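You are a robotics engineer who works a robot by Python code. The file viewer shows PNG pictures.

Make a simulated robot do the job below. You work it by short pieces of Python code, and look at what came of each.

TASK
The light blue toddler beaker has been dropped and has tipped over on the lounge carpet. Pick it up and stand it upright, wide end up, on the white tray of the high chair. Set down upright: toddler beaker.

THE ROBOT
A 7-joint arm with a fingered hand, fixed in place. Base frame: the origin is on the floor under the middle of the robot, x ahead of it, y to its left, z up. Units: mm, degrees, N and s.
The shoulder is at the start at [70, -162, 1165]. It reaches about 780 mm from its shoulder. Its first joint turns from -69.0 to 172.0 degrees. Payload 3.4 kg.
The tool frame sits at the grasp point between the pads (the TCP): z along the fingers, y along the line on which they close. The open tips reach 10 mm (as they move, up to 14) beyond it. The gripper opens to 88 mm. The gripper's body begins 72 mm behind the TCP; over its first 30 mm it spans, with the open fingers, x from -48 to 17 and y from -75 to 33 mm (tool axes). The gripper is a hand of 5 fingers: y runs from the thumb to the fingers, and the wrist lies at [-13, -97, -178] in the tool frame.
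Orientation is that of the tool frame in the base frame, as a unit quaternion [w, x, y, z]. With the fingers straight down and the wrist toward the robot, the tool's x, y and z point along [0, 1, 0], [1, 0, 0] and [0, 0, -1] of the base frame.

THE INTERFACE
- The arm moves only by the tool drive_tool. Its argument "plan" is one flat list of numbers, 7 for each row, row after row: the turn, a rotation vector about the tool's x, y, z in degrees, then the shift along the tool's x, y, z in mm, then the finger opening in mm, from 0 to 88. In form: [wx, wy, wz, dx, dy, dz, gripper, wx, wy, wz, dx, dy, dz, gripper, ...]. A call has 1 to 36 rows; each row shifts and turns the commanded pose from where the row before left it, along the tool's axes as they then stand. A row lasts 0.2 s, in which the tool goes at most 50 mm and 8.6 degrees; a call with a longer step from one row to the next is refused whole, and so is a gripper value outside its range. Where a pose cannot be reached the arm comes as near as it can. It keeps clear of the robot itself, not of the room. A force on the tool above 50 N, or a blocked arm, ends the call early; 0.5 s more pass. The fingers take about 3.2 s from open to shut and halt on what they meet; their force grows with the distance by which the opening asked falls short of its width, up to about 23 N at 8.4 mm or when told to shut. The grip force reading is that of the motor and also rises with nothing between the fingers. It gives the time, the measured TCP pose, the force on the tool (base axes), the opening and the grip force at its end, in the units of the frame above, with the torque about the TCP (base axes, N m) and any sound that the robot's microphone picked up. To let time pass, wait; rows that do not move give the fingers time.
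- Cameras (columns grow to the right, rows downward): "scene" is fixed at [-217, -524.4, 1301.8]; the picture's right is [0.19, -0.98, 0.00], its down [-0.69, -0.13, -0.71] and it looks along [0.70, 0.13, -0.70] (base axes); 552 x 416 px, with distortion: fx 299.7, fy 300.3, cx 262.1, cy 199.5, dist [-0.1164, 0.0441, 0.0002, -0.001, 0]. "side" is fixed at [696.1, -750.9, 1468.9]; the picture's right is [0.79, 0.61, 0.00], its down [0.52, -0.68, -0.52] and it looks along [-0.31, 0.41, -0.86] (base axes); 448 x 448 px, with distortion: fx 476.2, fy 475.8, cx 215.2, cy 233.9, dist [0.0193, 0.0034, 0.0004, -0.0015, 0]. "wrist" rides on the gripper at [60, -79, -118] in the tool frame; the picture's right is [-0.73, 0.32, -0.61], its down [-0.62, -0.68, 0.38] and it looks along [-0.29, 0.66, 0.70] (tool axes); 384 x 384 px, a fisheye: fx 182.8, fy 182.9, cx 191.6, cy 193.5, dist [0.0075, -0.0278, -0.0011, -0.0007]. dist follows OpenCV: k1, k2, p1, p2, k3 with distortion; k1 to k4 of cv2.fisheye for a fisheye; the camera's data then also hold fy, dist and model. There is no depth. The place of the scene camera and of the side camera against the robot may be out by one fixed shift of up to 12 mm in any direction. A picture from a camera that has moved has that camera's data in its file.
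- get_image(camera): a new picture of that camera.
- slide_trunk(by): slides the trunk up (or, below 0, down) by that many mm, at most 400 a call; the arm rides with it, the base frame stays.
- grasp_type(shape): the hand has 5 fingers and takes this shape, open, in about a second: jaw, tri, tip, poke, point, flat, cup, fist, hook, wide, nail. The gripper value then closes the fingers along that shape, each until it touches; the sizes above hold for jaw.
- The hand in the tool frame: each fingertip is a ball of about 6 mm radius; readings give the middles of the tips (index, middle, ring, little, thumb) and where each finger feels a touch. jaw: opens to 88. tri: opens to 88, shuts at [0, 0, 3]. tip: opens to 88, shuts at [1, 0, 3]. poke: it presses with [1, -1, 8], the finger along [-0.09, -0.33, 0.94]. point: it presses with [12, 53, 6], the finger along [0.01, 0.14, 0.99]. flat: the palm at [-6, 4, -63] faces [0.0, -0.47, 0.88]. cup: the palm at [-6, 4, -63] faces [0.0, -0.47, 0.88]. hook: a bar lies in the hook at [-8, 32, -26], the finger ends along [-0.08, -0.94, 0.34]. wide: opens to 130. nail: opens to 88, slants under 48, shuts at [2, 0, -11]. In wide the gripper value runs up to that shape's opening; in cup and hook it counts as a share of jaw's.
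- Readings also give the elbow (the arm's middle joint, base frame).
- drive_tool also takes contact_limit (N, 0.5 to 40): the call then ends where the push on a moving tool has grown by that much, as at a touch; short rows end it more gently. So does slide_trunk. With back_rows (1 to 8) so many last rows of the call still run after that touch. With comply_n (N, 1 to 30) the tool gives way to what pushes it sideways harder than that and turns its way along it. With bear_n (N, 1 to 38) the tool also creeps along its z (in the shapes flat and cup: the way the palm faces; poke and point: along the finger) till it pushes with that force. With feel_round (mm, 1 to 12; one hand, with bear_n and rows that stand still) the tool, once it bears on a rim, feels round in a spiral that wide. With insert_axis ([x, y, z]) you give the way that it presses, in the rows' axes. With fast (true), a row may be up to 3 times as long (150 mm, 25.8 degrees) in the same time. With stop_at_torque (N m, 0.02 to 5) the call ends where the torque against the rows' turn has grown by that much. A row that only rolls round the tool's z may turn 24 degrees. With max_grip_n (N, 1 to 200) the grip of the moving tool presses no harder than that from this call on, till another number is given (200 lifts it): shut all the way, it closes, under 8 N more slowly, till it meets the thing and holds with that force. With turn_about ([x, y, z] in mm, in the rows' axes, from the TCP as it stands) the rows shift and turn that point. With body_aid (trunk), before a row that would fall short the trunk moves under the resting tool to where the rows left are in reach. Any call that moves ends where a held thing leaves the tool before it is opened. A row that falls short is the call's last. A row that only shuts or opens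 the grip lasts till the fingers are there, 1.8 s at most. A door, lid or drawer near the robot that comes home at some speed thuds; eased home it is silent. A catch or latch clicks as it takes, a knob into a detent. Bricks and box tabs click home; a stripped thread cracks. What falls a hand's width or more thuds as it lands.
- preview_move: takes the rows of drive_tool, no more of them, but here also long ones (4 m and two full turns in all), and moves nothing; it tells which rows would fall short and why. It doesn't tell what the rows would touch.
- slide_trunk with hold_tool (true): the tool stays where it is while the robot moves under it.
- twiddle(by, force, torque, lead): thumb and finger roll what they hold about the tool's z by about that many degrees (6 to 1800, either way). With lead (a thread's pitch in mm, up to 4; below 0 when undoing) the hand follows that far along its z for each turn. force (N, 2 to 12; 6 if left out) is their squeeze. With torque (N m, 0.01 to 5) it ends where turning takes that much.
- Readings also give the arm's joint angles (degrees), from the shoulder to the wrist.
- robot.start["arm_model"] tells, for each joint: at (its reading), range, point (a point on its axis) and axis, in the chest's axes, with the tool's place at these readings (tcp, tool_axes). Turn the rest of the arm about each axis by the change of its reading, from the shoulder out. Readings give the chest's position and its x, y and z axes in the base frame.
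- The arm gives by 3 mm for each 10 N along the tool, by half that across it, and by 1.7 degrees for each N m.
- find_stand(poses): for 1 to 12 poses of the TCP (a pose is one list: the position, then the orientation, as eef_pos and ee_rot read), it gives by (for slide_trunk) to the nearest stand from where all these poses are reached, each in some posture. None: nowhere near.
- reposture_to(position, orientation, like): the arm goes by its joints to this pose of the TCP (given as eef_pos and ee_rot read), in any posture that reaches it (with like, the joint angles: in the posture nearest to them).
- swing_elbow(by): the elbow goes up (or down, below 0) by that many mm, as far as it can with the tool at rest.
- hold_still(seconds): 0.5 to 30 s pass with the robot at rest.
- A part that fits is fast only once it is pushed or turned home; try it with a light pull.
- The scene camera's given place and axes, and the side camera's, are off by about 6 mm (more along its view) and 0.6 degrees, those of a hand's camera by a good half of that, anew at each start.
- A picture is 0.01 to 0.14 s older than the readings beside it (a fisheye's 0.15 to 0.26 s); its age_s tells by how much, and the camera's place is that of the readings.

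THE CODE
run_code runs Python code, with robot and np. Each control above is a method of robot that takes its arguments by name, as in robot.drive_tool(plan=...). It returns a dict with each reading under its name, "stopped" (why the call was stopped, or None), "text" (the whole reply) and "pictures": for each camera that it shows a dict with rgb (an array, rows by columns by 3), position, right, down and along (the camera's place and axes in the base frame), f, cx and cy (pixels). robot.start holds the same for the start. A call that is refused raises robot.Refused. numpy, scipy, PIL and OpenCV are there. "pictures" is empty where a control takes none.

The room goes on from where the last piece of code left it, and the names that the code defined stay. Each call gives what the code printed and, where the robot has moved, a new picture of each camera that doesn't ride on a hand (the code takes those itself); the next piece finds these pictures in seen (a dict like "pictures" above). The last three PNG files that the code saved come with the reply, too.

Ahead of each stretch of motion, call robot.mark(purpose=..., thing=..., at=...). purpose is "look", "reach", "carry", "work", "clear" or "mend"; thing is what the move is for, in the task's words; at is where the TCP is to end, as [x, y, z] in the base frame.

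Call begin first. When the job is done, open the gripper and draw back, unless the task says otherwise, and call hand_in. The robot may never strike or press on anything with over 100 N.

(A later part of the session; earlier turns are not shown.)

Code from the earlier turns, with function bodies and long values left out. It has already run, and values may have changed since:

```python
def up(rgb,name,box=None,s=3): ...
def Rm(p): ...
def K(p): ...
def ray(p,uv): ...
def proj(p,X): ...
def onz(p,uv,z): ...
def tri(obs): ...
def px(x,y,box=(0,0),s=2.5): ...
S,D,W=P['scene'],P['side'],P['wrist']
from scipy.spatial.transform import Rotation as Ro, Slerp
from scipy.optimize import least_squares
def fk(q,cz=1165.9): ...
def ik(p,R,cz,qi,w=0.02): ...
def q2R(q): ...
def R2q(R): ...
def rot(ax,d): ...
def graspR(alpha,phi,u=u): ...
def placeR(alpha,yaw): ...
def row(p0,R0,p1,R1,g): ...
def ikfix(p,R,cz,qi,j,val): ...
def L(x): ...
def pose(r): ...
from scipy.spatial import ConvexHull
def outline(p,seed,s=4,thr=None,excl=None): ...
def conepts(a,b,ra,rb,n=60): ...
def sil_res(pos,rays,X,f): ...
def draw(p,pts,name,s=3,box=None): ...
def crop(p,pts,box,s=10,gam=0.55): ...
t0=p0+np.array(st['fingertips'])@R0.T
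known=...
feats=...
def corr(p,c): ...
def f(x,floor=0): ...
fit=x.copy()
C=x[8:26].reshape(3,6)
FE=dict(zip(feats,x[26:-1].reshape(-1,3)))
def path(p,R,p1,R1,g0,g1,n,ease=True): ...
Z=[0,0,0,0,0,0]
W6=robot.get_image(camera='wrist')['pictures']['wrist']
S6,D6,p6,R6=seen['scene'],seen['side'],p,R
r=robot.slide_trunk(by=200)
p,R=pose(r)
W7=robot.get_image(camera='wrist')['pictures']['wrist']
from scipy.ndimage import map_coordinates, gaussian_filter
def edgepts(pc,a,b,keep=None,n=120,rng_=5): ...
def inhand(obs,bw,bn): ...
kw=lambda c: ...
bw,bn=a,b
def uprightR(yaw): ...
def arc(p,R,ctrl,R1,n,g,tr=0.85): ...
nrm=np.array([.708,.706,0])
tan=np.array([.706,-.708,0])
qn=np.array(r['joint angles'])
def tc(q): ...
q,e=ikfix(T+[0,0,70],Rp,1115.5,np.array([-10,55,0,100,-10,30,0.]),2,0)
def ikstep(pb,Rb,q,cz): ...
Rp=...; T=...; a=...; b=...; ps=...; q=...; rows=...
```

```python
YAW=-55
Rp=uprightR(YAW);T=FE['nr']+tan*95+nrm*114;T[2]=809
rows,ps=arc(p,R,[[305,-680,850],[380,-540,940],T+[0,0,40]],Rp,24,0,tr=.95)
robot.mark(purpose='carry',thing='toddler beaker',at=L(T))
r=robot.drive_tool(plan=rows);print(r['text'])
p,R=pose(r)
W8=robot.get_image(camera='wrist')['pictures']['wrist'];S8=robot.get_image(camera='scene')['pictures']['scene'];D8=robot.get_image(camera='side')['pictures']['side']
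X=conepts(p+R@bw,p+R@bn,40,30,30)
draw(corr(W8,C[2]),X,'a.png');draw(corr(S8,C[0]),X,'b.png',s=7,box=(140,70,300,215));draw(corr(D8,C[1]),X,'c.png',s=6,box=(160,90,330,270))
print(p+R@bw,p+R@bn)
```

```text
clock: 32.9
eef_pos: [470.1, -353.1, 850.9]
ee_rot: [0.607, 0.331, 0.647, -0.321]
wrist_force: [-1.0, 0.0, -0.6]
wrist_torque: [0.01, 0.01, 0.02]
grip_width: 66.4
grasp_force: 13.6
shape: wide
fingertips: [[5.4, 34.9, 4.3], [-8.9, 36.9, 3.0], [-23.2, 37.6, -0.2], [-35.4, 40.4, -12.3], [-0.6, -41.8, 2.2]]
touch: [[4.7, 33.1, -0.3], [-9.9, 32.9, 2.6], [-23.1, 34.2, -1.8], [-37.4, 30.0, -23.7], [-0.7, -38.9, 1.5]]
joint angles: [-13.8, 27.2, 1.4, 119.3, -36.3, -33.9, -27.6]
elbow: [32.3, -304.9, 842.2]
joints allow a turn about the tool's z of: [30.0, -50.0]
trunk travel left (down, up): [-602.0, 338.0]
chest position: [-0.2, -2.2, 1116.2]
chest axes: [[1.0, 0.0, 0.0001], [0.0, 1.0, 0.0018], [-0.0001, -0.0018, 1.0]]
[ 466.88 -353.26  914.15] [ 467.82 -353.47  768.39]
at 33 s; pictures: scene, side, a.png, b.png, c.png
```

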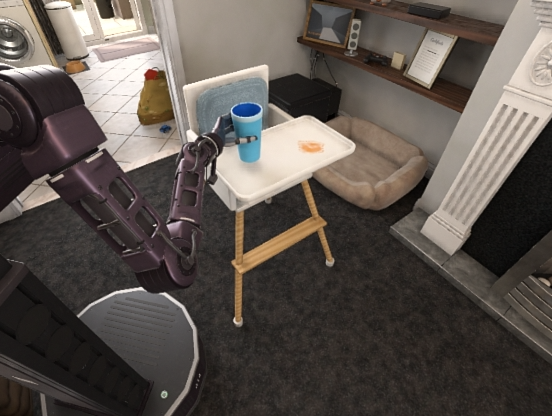

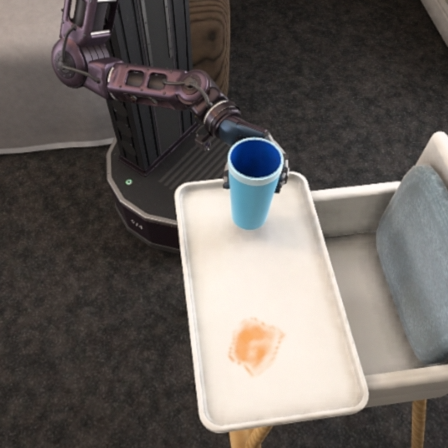

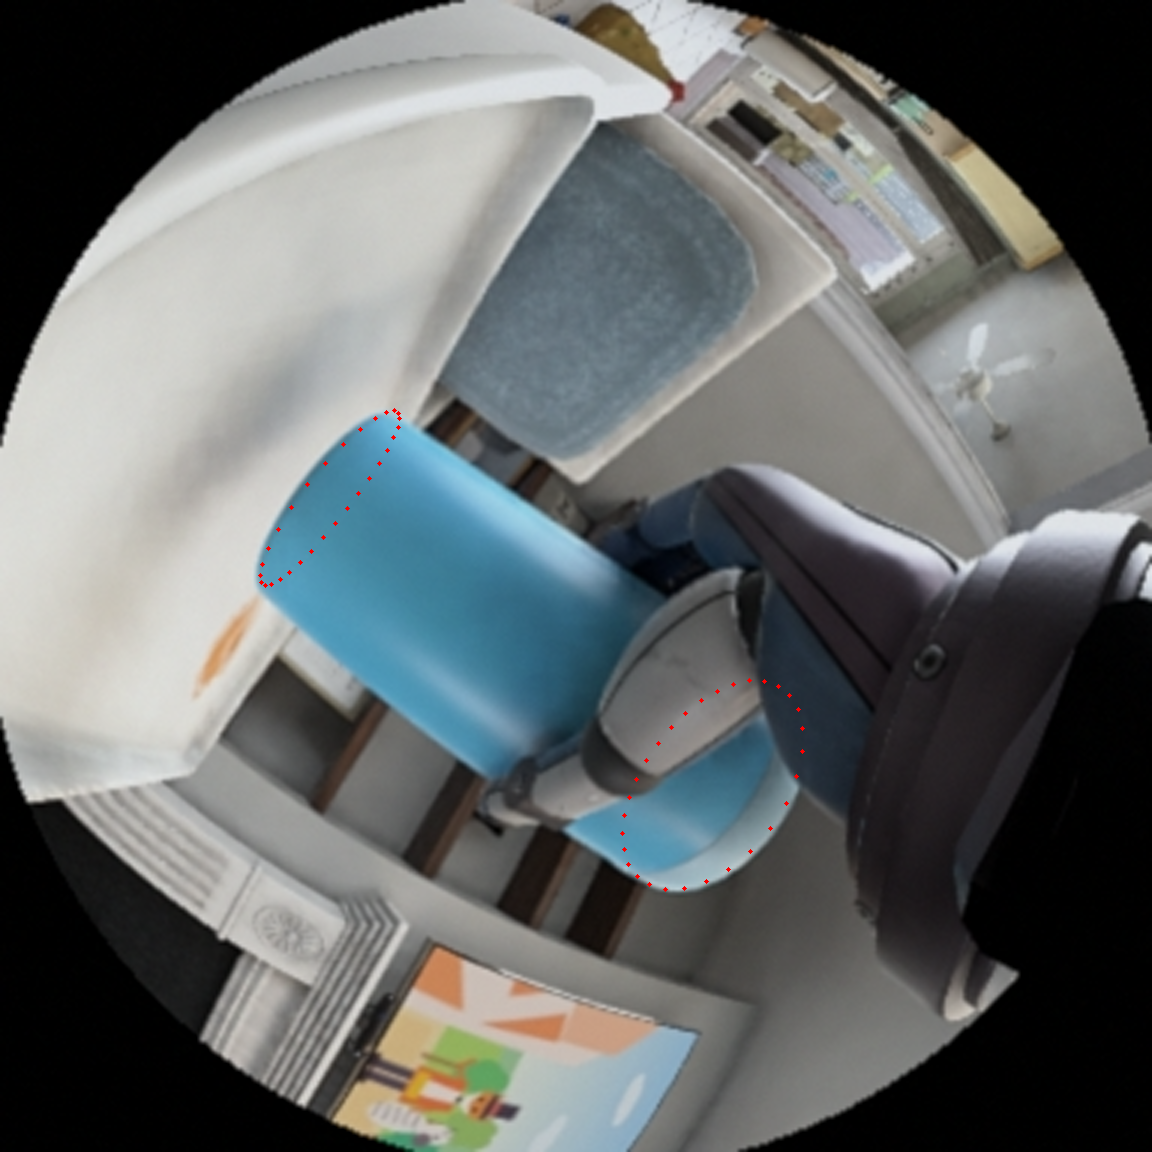

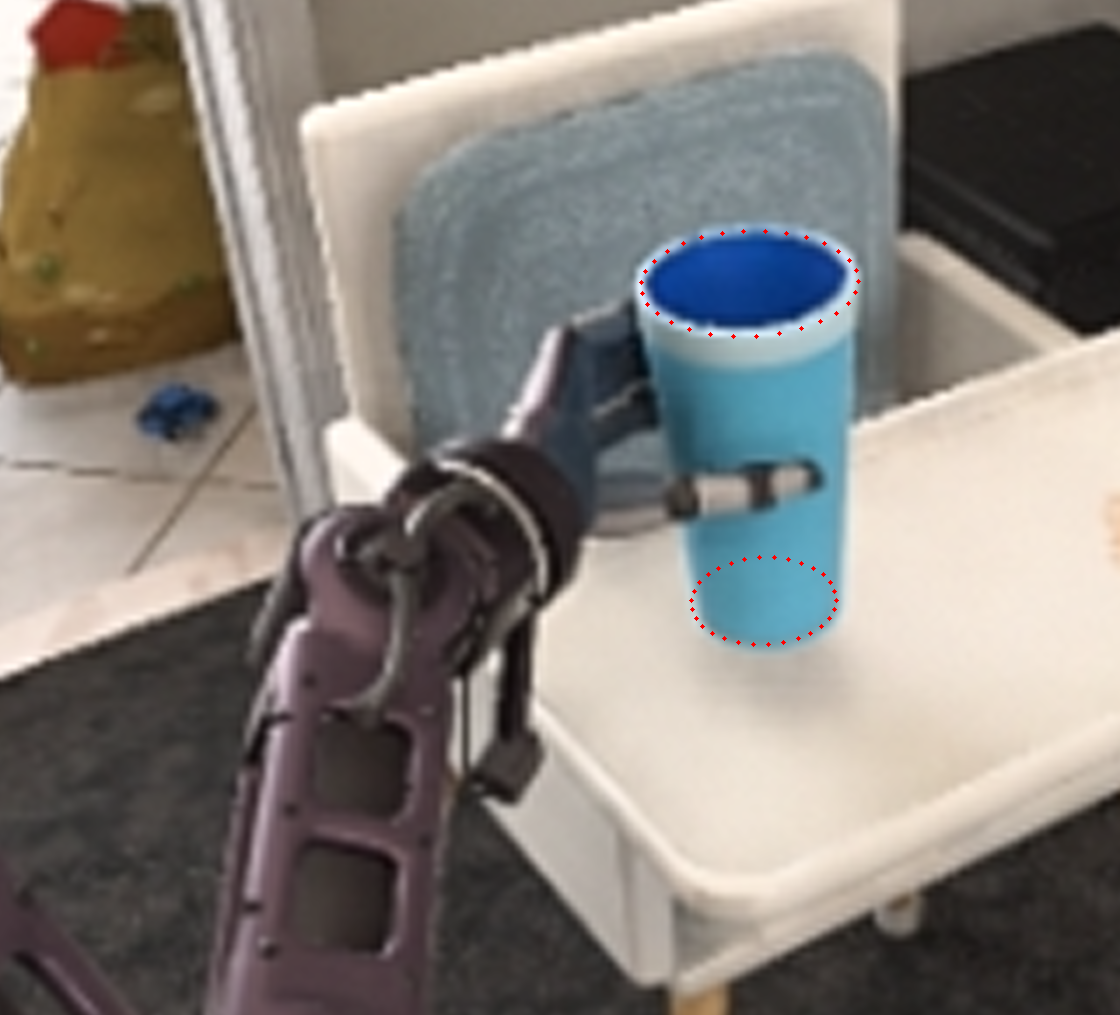

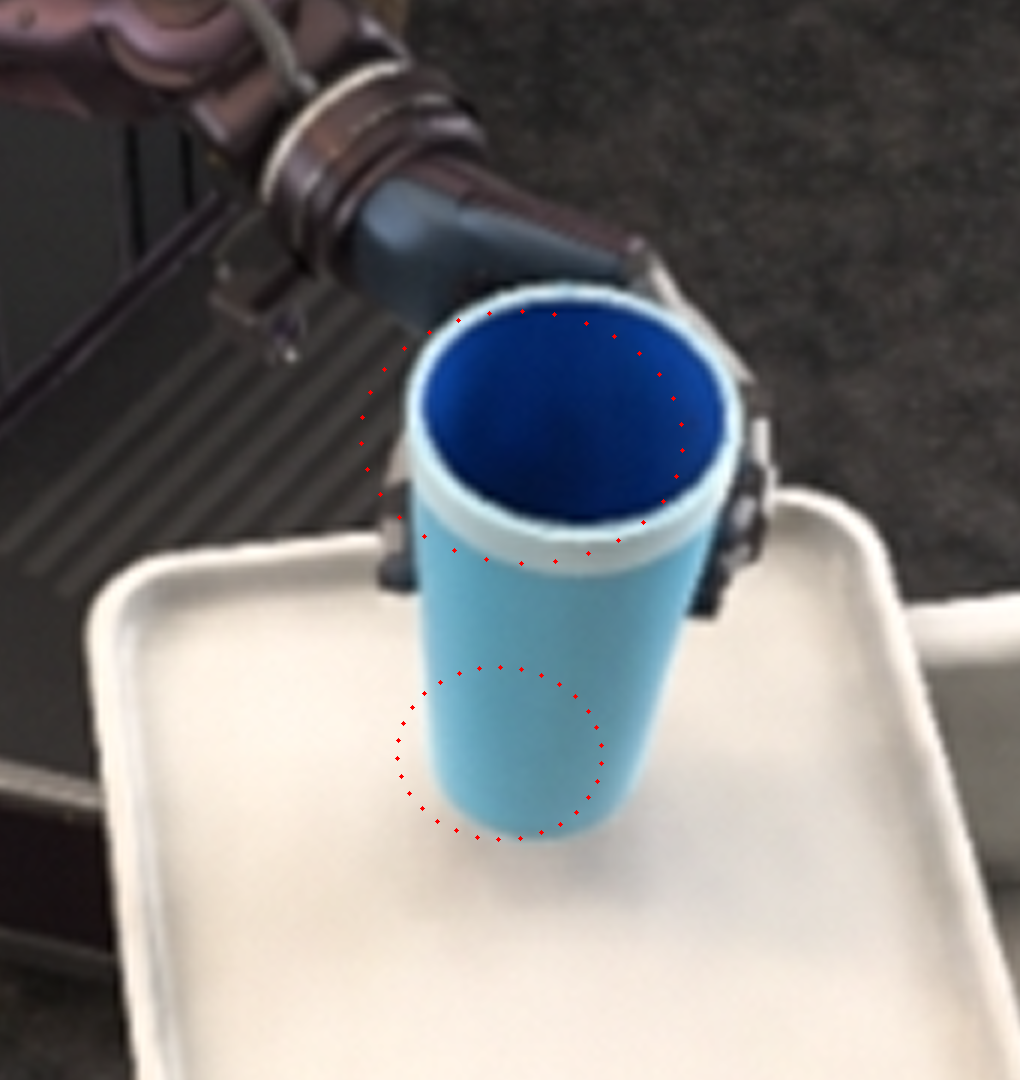

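```python
print((proj(D,t0)-[165,70]+.5)*10)
known[4]=(D,1,t0[2],px(362,487,(165,70),10),1.5);known[5]=(D,1,t0[3],px(280,440,(165,70),10),1.5)
feats['stain'].append((W8,px(222,648,(0,0),3)))
s=least_squares(f,fit,args=(1,));x=s.x;print(s.cost,x[:8],np.linalg.norm(x[:3]-x[3:6]));print(x[8:26].reshape(3,6));print(dict(zip(feats,x[26:-1].reshape(-1,3).round().tolist())))
C=x[8:26].reshape(3,6);FE=dict(zip(feats,x[26:-1].reshape(-1,3)))
eS=[px(*v,(140,70),7) for v in[(636,285),(660,246),(745,225),(825,240),(860,278),(856,345),(852,450),(847,540),(842,605),(820,640),(768,653),(715,640),(692,600),(683,545),(660,420),(648,350)]]
eD=[px(*v,(160,90),6) for v in[(406,410),(440,332),(500,293),(570,282),(650,298),(715,350),(743,420),(684,620),(665,700),(642,775),(605,822),(535,842),(470,820),(433,765),(424,680),(420,600)]]
eW=[px(*v,(0,0),3) for v in[(392,409),(350,432),(300,482),(268,535),(258,580),(300,627),(380,695),(460,758),(440,438),(520,492),(600,548),(640,580),(600,855),(680,890),(740,868),(790,805)]]
def fitcone(obs,a,b):
    dat=[(pc,np.array([ray(pc,uv) for uv in e])) for pc,e in obs]
    def g(x):
        X=conepts(x[:3],x[3:6],x[6],x[7])
        return np.concatenate([sil_res(pc['position']+x[8+3*i:11+3*i],rs,X,pc['f'])/.4 for i,(pc,rs) in enumerate(dat)]+[x[8:]/2.5])
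    s=least_squares(g,np.r_[a,b,40,30,np.zeros(3*len(dat))]);x=s.x;d=x[:3]-x[3:6]
    print(x[:8],'len',np.linalg.norm(d),'tilt',np.degrees(d[:2]/d[2]),x[8:],s.cost);return x[:3],x[3:6]
fitcone([(corr(S8,C[0]),eS),(corr(D8,C[1]),eD)],p+R@bw,p+R@bn)
top,bot=fitcone([(corr(S8,C[0]),eS),(corr(D8,C[1]),eD),(corr(W8,C[2]),eW)],p+R@bw,p+R@bn)
print(tc(bot),tc(p+R@[60,-79,-118]))
```

```text
[[ 485.47  409.67]
 [ 427.23  479.52]
 [ 358.14  534.4 ]
 [ 273.77  488.35]
 [-125.85   98.16]]
39.58635719614001 [ 241.03 -742.88   40.21  354.48 -644.34   30.86   39.95   30.4 ] 150.5593250958828
[[-0.06 -0.05 -0.01  0.31 10.38  7.39]
 [-0.48  0.2  -0.02 -3.72 -0.01  8.76]
 [ 0.04  0.1  -0.    1.09  1.54 -7.65]]
{'stain': [603.0, -532.0, 728.0], 'nl': [488.0, -208.0, 741.0], 'nr': [319.0, -373.0, 742.0], 'fr': [617.0, -671.0, 739.0], 'fl': [782.0, -507.0, 737.0], 'f1': [285.0, -321.0, 12.0], 'f2': [664.0, -701.0, 16.0], 'f3': [677.0, 70.0, -6.0], 'hearth': [929.0, -1019.0, 48.0]}
[ 464.37 -353.84  916.28  466.84 -356.28  765.65   41.01   30.84] len 150.66849885952945 tilt [-0.94  0.92] [ 0.27  0.92 -0.23 -0.27 -0.92  0.23] 3.9755069190902423
[ 465.58 -353.37  916.09  468.47 -355.85  766.82   41.19   31.12] len 149.3206694959474 tilt [-1.11  0.95] [ 1.45  1.31  0.21  1.16 -0.53  0.46 -2.6  -0.78 -0.67] 21.20960636918536
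(94, 117, 767) (-40, 63, 799)
at 33 s; pictures: none, as the robot has not moved
```

```python
d=(top-bot)/np.linalg.norm(top-bot);ax=np.cross(d,[0,0,1]);R1=rot(ax,np.degrees(np.arcsin(np.linalg.norm(ax))))@R
bw,bn=R.T@(top-p),R.T@(bot-p)
p1=p-[0,0,32]
rows=path(p,R,p1,R1,0,0,7,ease=False)+path(p1,R1,p1-[0,0,3],R1,0,0,1)+path(p1,R1,p1-[0,0,14],R1,0,0,14,ease=False)
robot.mark(purpose='carry',thing='toddler beaker',at=L(p-[0,0,39]))
r=robot.drive_tool(plan=rows,contact_limit=2.5);print(r['text'])
p,R=pose(r);print(p+R@bw,p+R@bn)
W9=robot.get_image(camera='wrist')['pictures']['wrist'];S9=robot.get_image(camera='scene')['pictures']['scene'];D9=robot.get_image(camera='side')['pictures']['side']
X=conepts(p+R@bw,p+R@bn,41,31,30)
draw(corr(W9,C[2]),X,'a.png');draw(corr(S9,C[0]),X,'b.png',s=7,box=(140,70,300,215));draw(corr(D9,C[1]),X,'c.png',s=6,box=(160,90,330,270))
```

```text
clock: 35.6
eef_pos: [468.4, -352.7, 817.1]
ee_rot: [0.599, 0.334, 0.655, -0.318]
wrist_force: [0.3, 0.0, -0.1]
wrist_torque: [-0.05, -0.04, -0.01]
grip_width: 66.9
grasp_force: 13.6
shape: wide
fingertips: [[5.5, 35.5, 3.6], [-8.9, 36.9, 3.0], [-23.2, 37.6, -0.2], [-35.4, 40.4, -12.3], [-0.5, -41.9, 3.3]]
touch: [[4.8, 32.5, 0.2], [-8.4, 32.8, 2.3], [-22.7, 34.4, -0.3], [-36.9, 28.9, -22.9], [-0.1, -38.6, 1.9]]
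joint angles: [-14.3, 23.2, 2.4, 113.7, -40.6, -28.0, -25.1]
elbow: [28.3, -283.3, 833.3]
joints allow a turn about the tool's z of: [30.0, -60.0]
trunk travel left (down, up): [-602.0, 338.0]
chest position: [-0.3, -2.1, 1116.2]
chest axes: [[1.0, 0.0, 0.0002], [0.0, 1.0, 0.0017], [-0.0002, -0.0017, 1.0]]
stopped in row 11: the force on the tool changed by as much as was asked; the commanded pose now lies on the row's line, as far along as the tool got
[ 464.93 -354.14  882.34] [ 465.41 -353.94  733.02]
at 36 s; pictures: scene, side, a.png, b.png, c.png
```

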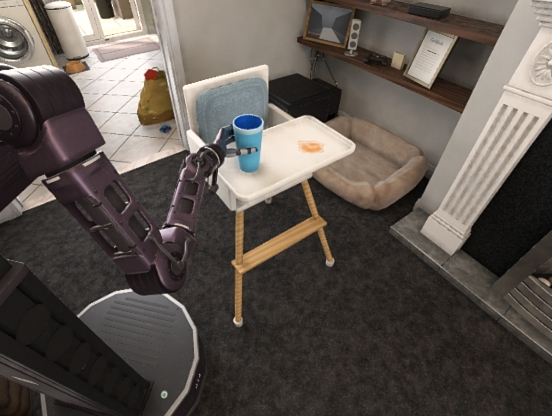

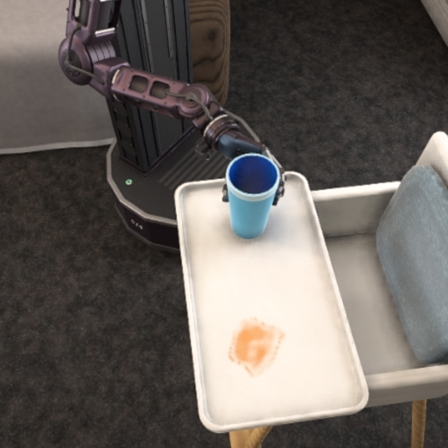

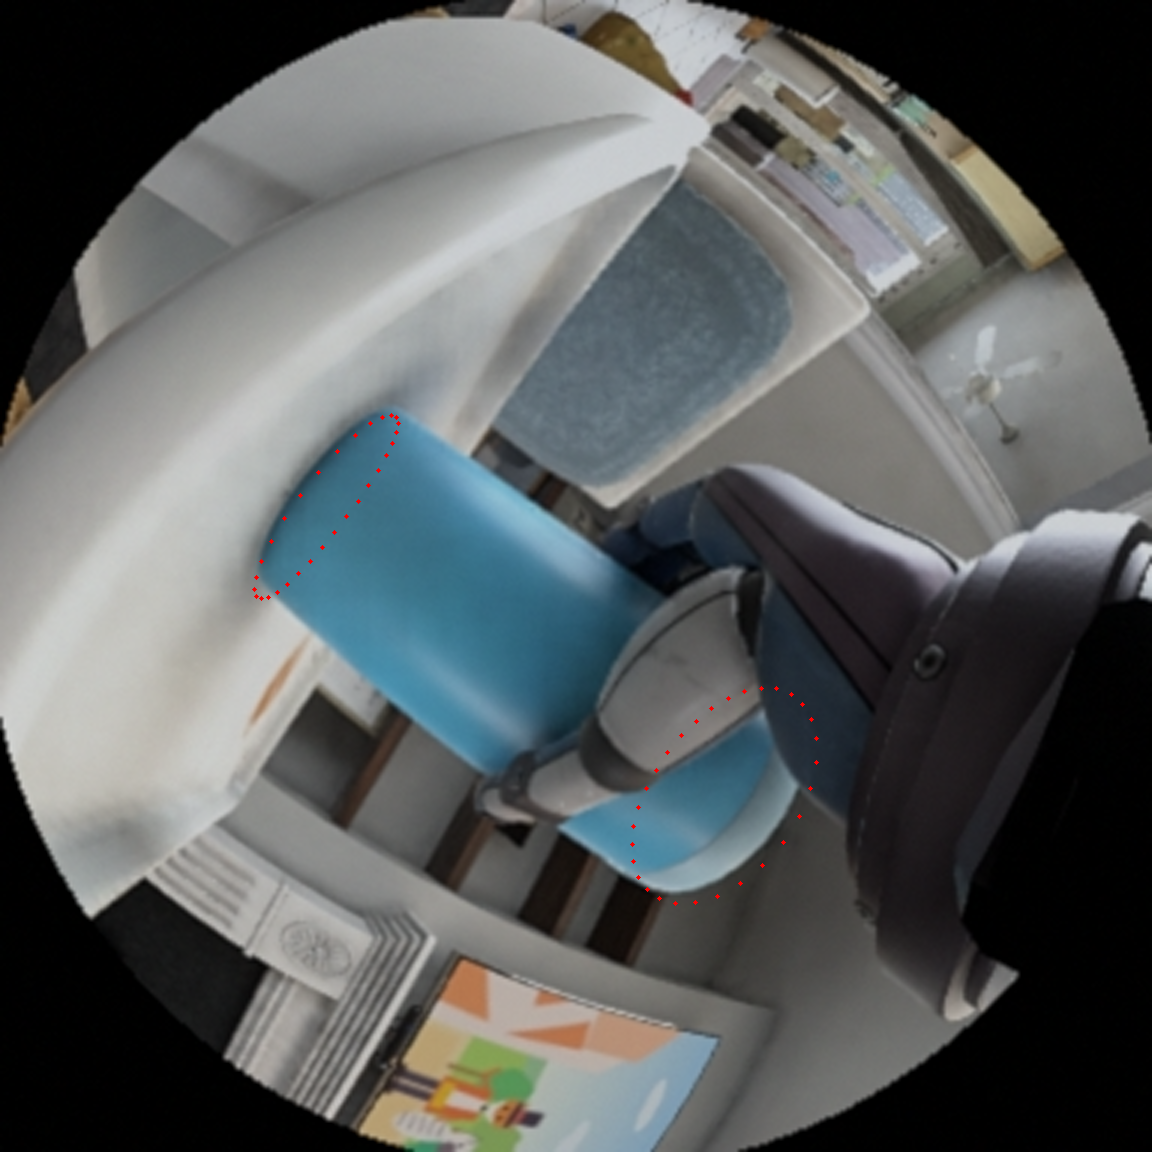

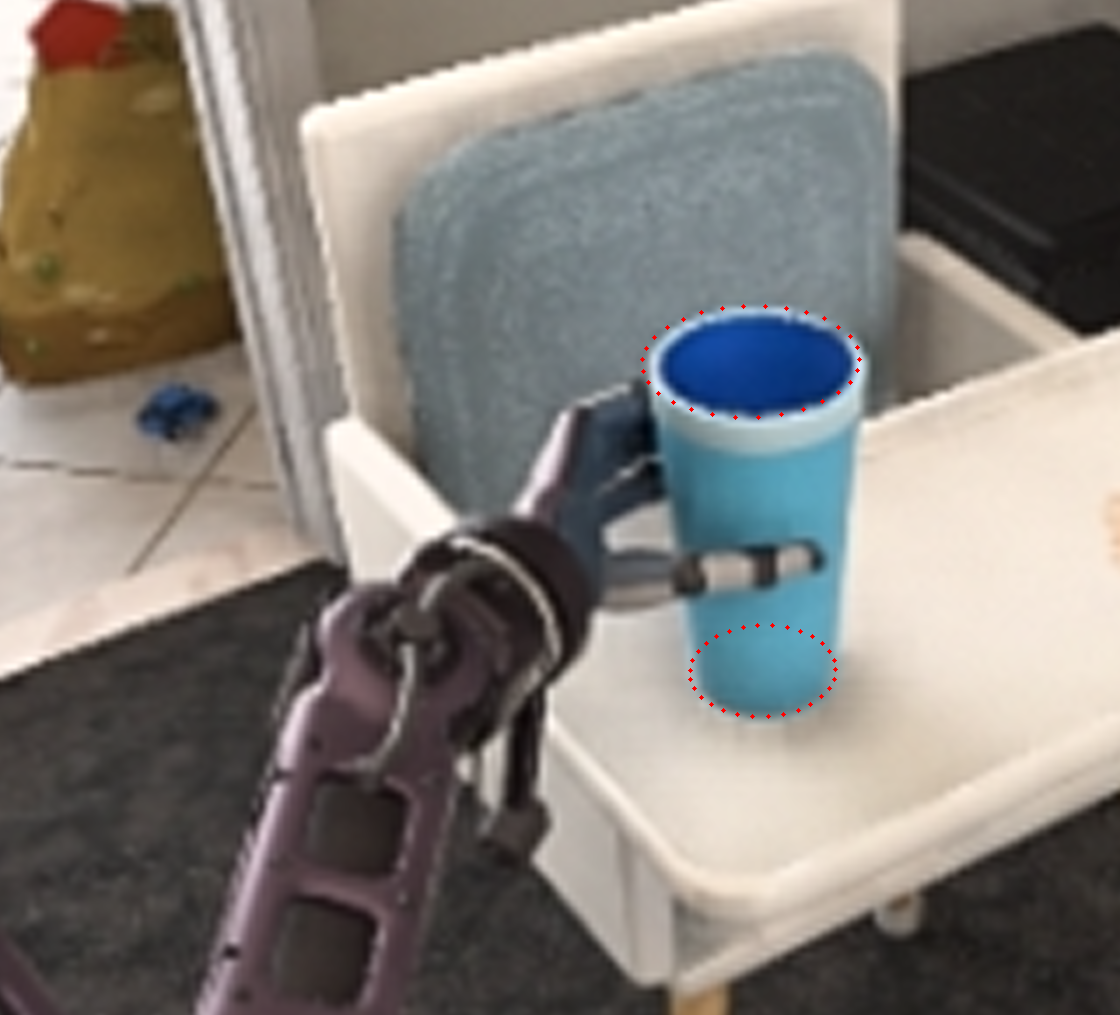

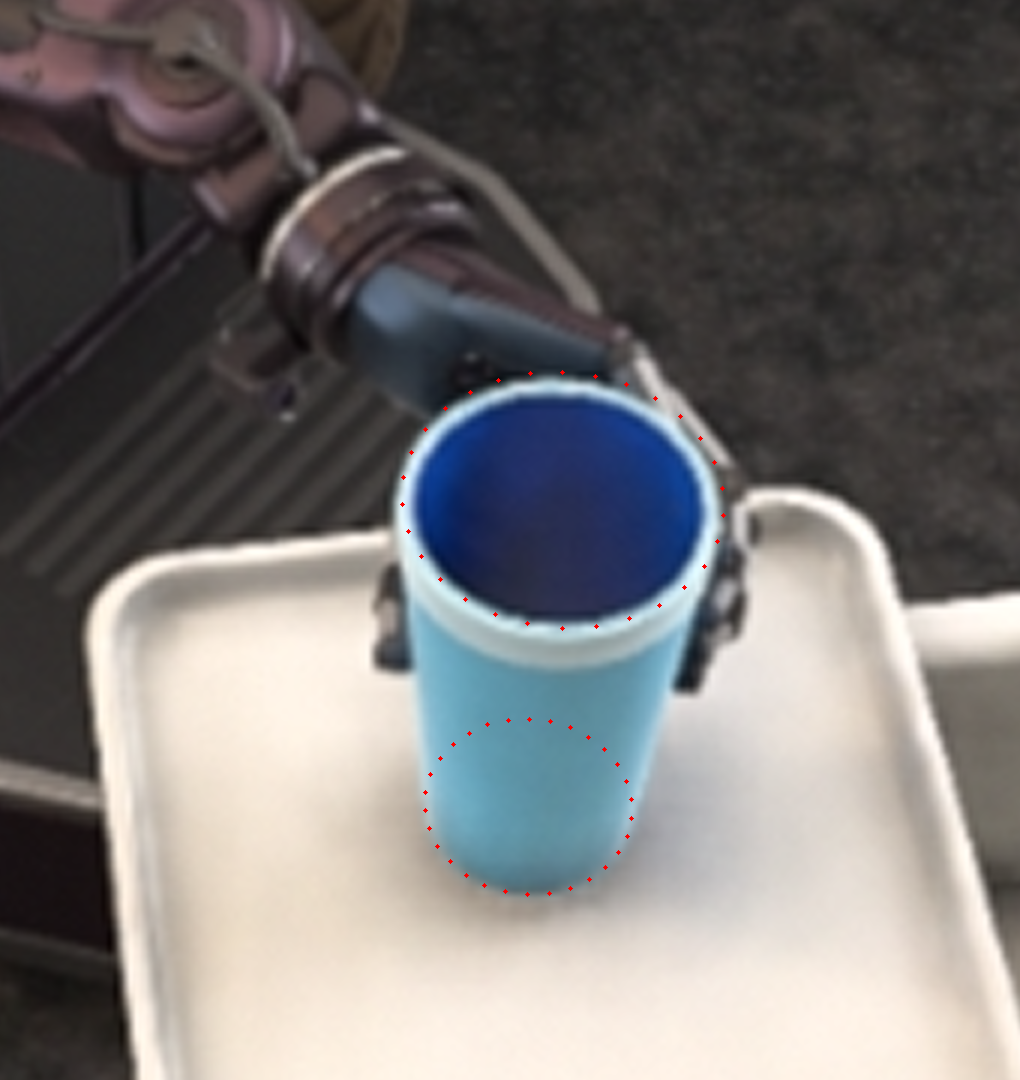

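```python
r=robot.hold_still(seconds=0.8);print(r['text'])
print(tri([(corr(W9,C[2]),px(272,688,(0,0),3)),(corr(W8,C[2]),px(222,648,(0,0),3)),(corr(D,C[1]),px(638,865))]))
up(W9['rgb'],'a.png',box=(60,105,165,225),s=9)
```

```text
clock: 36.4
eef_pos: [468.4, -352.8, 817.5]
ee_rot: [0.598, 0.332, 0.655, -0.319]
wrist_force: [-0.8, -0.7, 1.1]
mean force: [-0.12, -0.11, 0.21]
wrist_torque: [-0.02, 0.01, 0.02]
grip_width: 65.5
grasp_force: 14.1
shape: wide
fingertips: [[5.5, 35.5, 3.6], [-8.9, 36.9, 3.0], [-23.2, 37.6, -0.2], [-34.8, 38.9, -11.8], [1.4, -43.4, 2.4]]
touch: [[4.3, 33.1, 0.0], [-8.6, 32.7, 2.6], [-23.2, 33.4, -1.3], [-36.1, 29.4, -23.4], [1.1, -38.8, 2.4]]
joint angles: [-14.3, 23.2, 2.4, 113.7, -40.6, -28.1, -25.1]
elbow: [28.3, -283.3, 833.3]
trunk travel left (down, up): [-602.0, 338.0]
chest position: [-0.4, -2.1, 1116.2]
chest axes: [[1.0, 0.0, 0.0003], [0.0, 1.0, 0.0017], [-0.0003, -0.0017, 1.0]]
(array([ 601.78, -530.25,  728.08]), [array([ 0.5, -0.1]), array([ 0.3, -0.8]), array([-1.5,  0.4])])
at 36 s; pictures: scene, side, a.png
```

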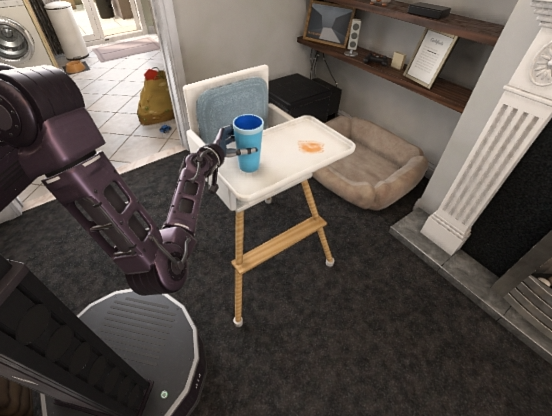

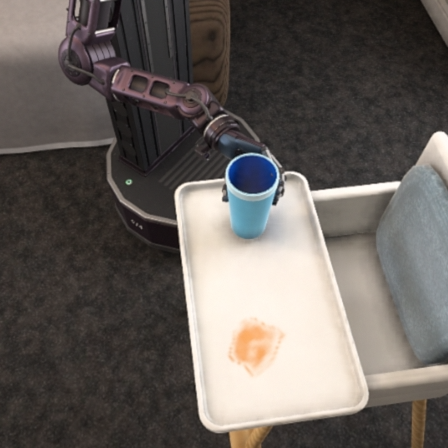

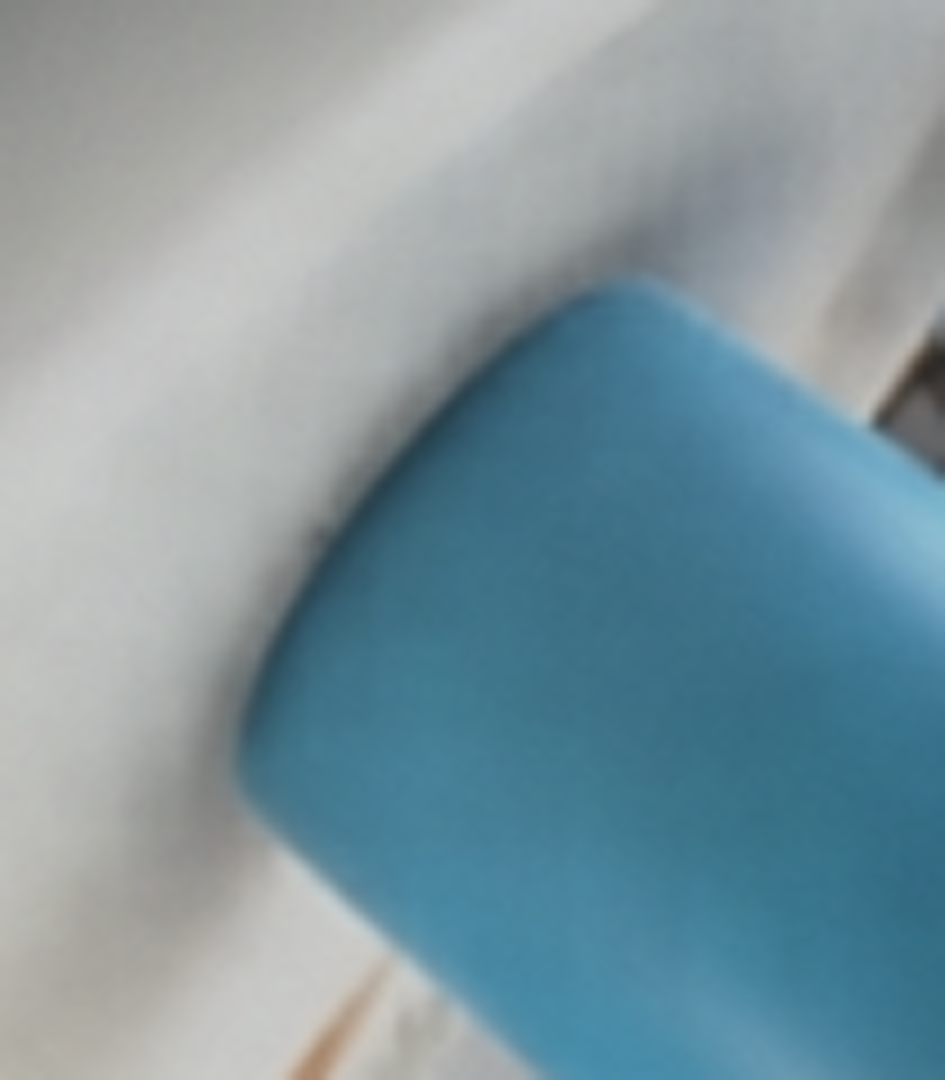

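```python
p,R=pose(r)
back=p-115*R[:,2]+[0,0,30]
rows=path(p,R,back,R,106,106,9)
pv=robot.preview_move(plan=rows);print(pv['text'])
robot.mark(purpose='clear',thing='toddler beaker',at=L(back))
r=robot.drive_tool(plan=Z+[106]);print(r['text'])
if r['grip_width']>96 and not r['stopped'] and 'every row' in pv['text']:
    r=robot.drive_tool(plan=rows);print(r['text'])
Wa=robot.get_image(camera='wrist')['pictures']['wrist'];Sa=robot.get_image(camera='scene')['pictures']['scene'];Da=robot.get_image(camera='side')['pictures']['side']
b0=p+R@bn;X=conepts(b0+[0,0,149],b0,41,31,30)
draw(corr(Wa,C[2]),X,'a.png');draw(corr(Sa,C[0]),X,'b.png',s=7,box=(140,70,300,215));draw(corr(Da,C[1]),X,'c.png',s=5,box=(140,60,330,270))
```

```text
every row is in reach
fingertips at the last pose, as now bent (base frame): [[435.0, -241.0, 850.0], [436.0, -241.0, 864.0], [436.0, -239.0, 878.0], [431.0, -229.0, 891.0], [370.0, -285.0, 856.0]]
clock: 38.0
eef_pos: [468.5, -352.7, 817.3]
ee_rot: [0.598, 0.334, 0.656, -0.318]
wrist_force: [0.7, 0.3, 0.1]
mean force: [-0.15, -0.13, 0.44]
wrist_torque: [-0.05, 0.01, 0.01]
grip_width: 106.3
grasp_force: 0.0
shape: wide
fingertips: [[4.7, 59.9, -2.9], [-8.4, 59.3, -2.0], [-22.9, 58.8, -4.9], [-37.3, 57.1, -21.9], [0.4, -58.6, -4.4]]
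joint angles: [-14.3, 23.1, 2.4, 113.7, -40.6, -28.0, -25.1]
elbow: [28.3, -283.3, 833.3]
joints allow a turn about the tool's z of: [30.0, -60.0]
trunk travel left (down, up): [-602.0, 338.0]
chest position: [-0.3, -2.1, 1116.2]
chest axes: [[1.0, 0.0, 0.0002], [0.0, 1.0, 0.0017], [-0.0002, -0.0017, 1.0]]
clock: 40.4
eef_pos: [401.7, -258.6, 854.9]
ee_rot: [0.598, 0.334, 0.656, -0.318]
wrist_force: [0.3, 0.3, -0.9]
wrist_torque: [0.0, 0.01, 0.0]
grip_width: 106.2
grasp_force: 0.0
shape: wide
fingertips: [[4.7, 59.9, -2.9], [-8.4, 59.3, -2.0], [-22.9, 58.8, -4.9], [-37.3, 57.1, -21.9], [0.4, -58.6, -4.4]]
joint angles: [-23.9, 13.5, -6.9, 134.3, -48.4, -39.7, -33.9]
elbow: [-24.9, -230.8, 830.8]
joints allow a turn about the tool's z of: [10.0, -40.0]
trunk travel left (down, up): [-602.0, 338.0]
chest position: [-0.6, -1.7, 1116.2]
chest axes: [[1.0, 0.0, 0.0004], [0.0, 1.0, 0.0014], [-0.0004, -0.0014, 1.0]]
at 40 s; pictures: scene, side, a.png, b.png, c.png
```

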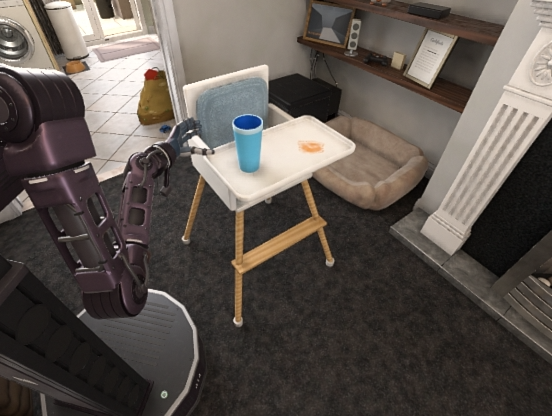

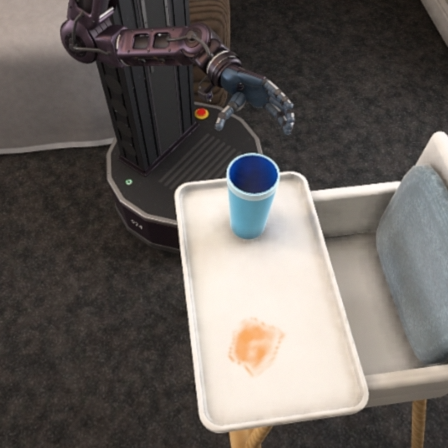

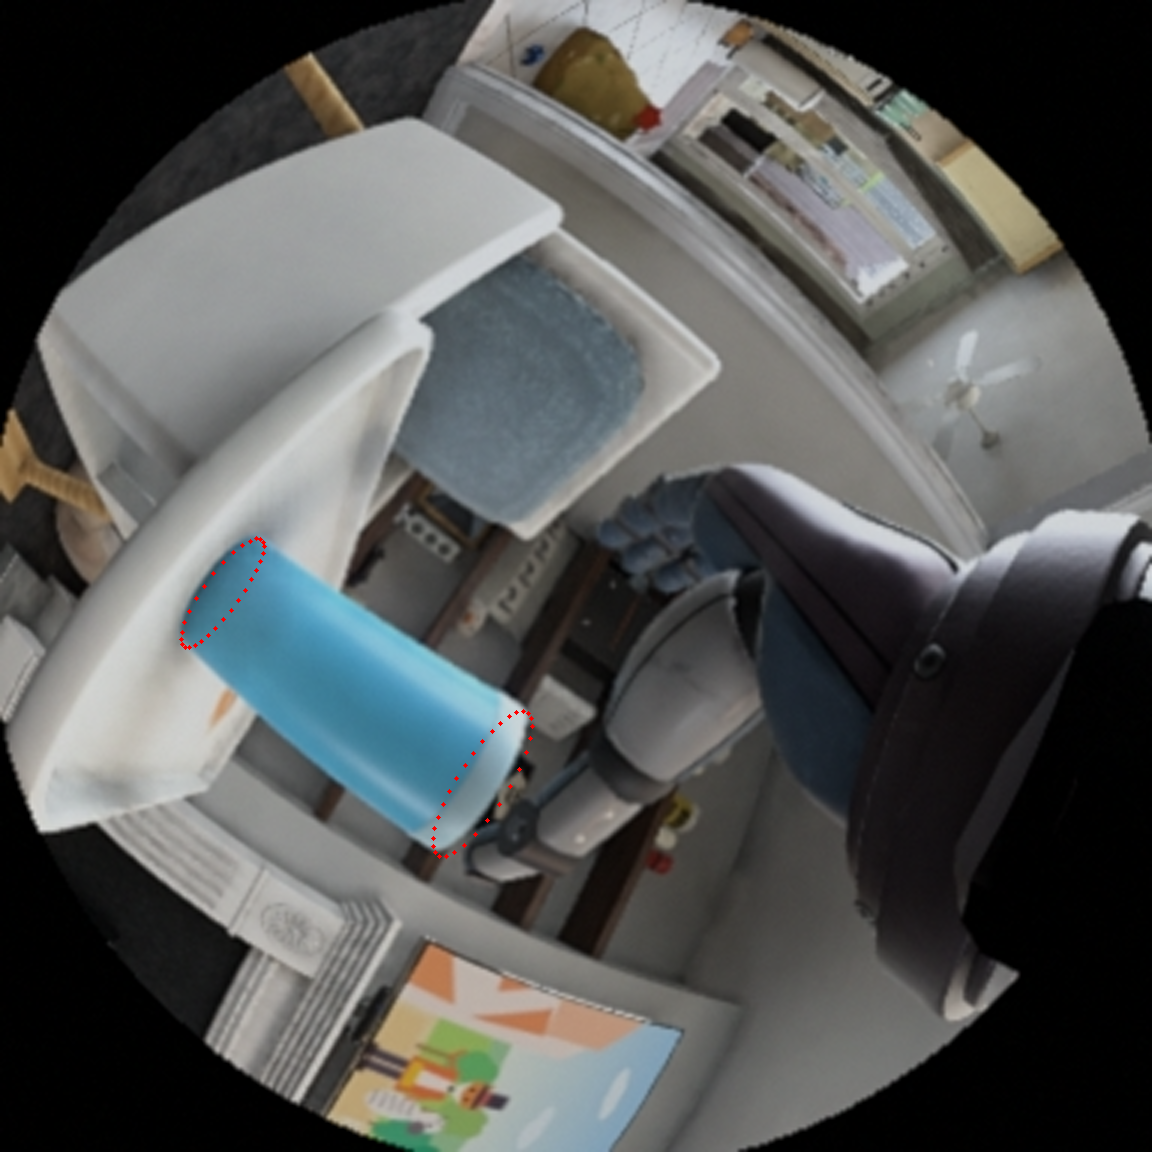

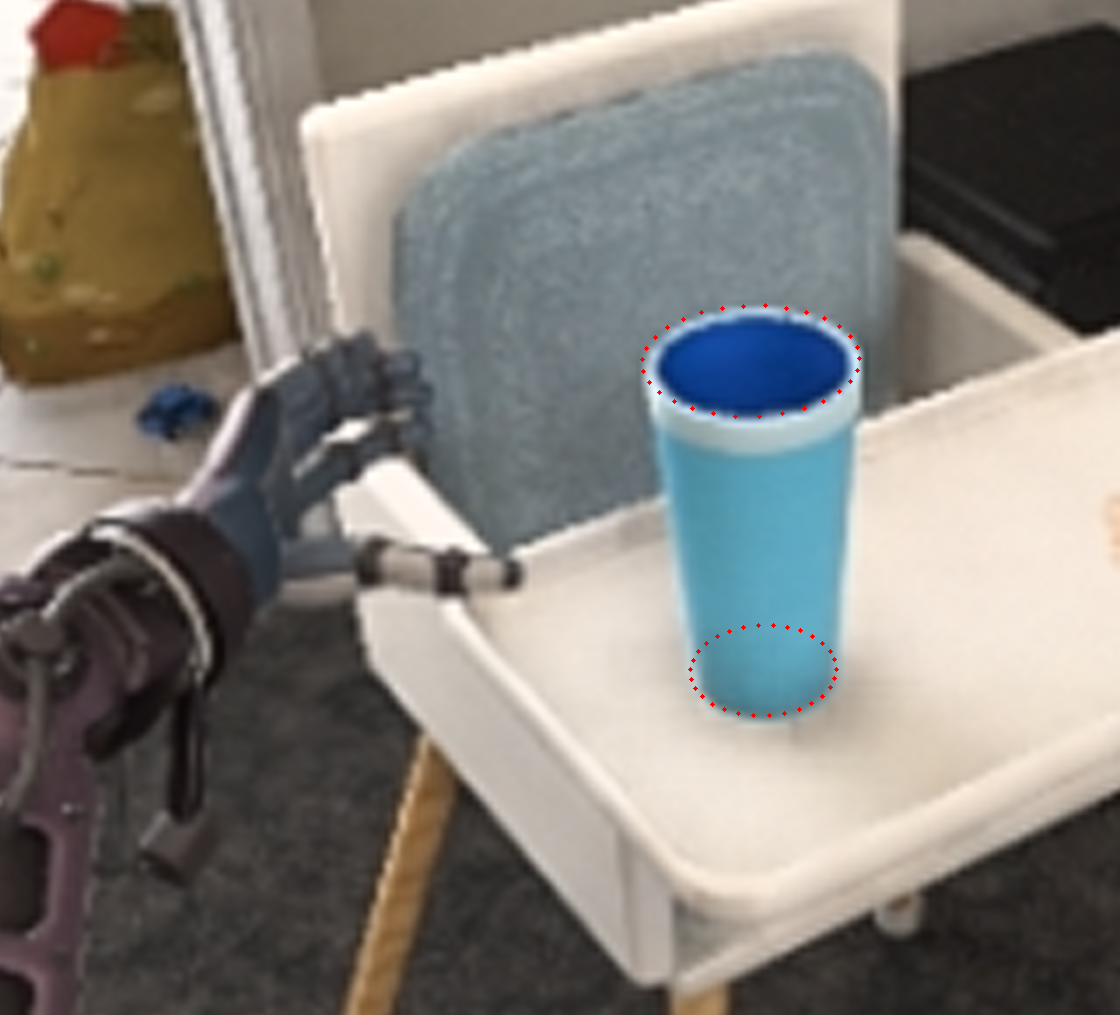

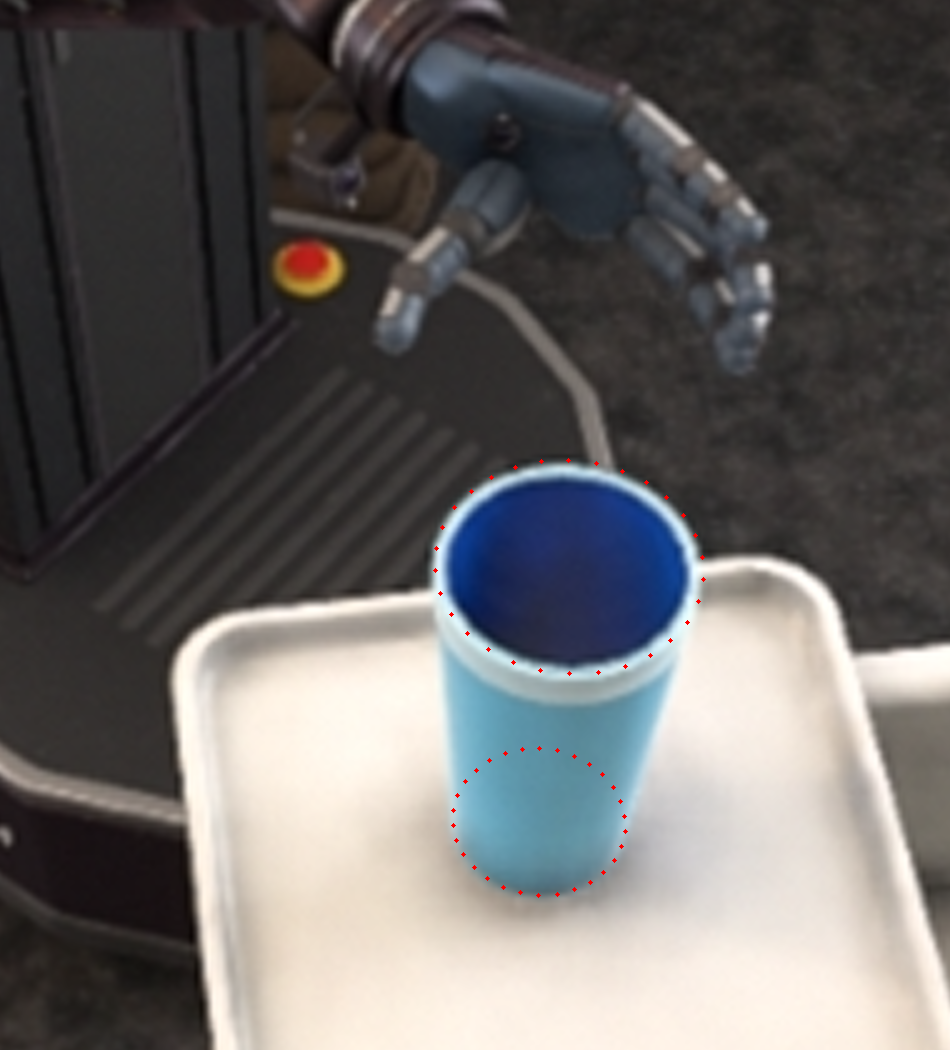

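Request:
hand_in()

```text
Handed in.
```

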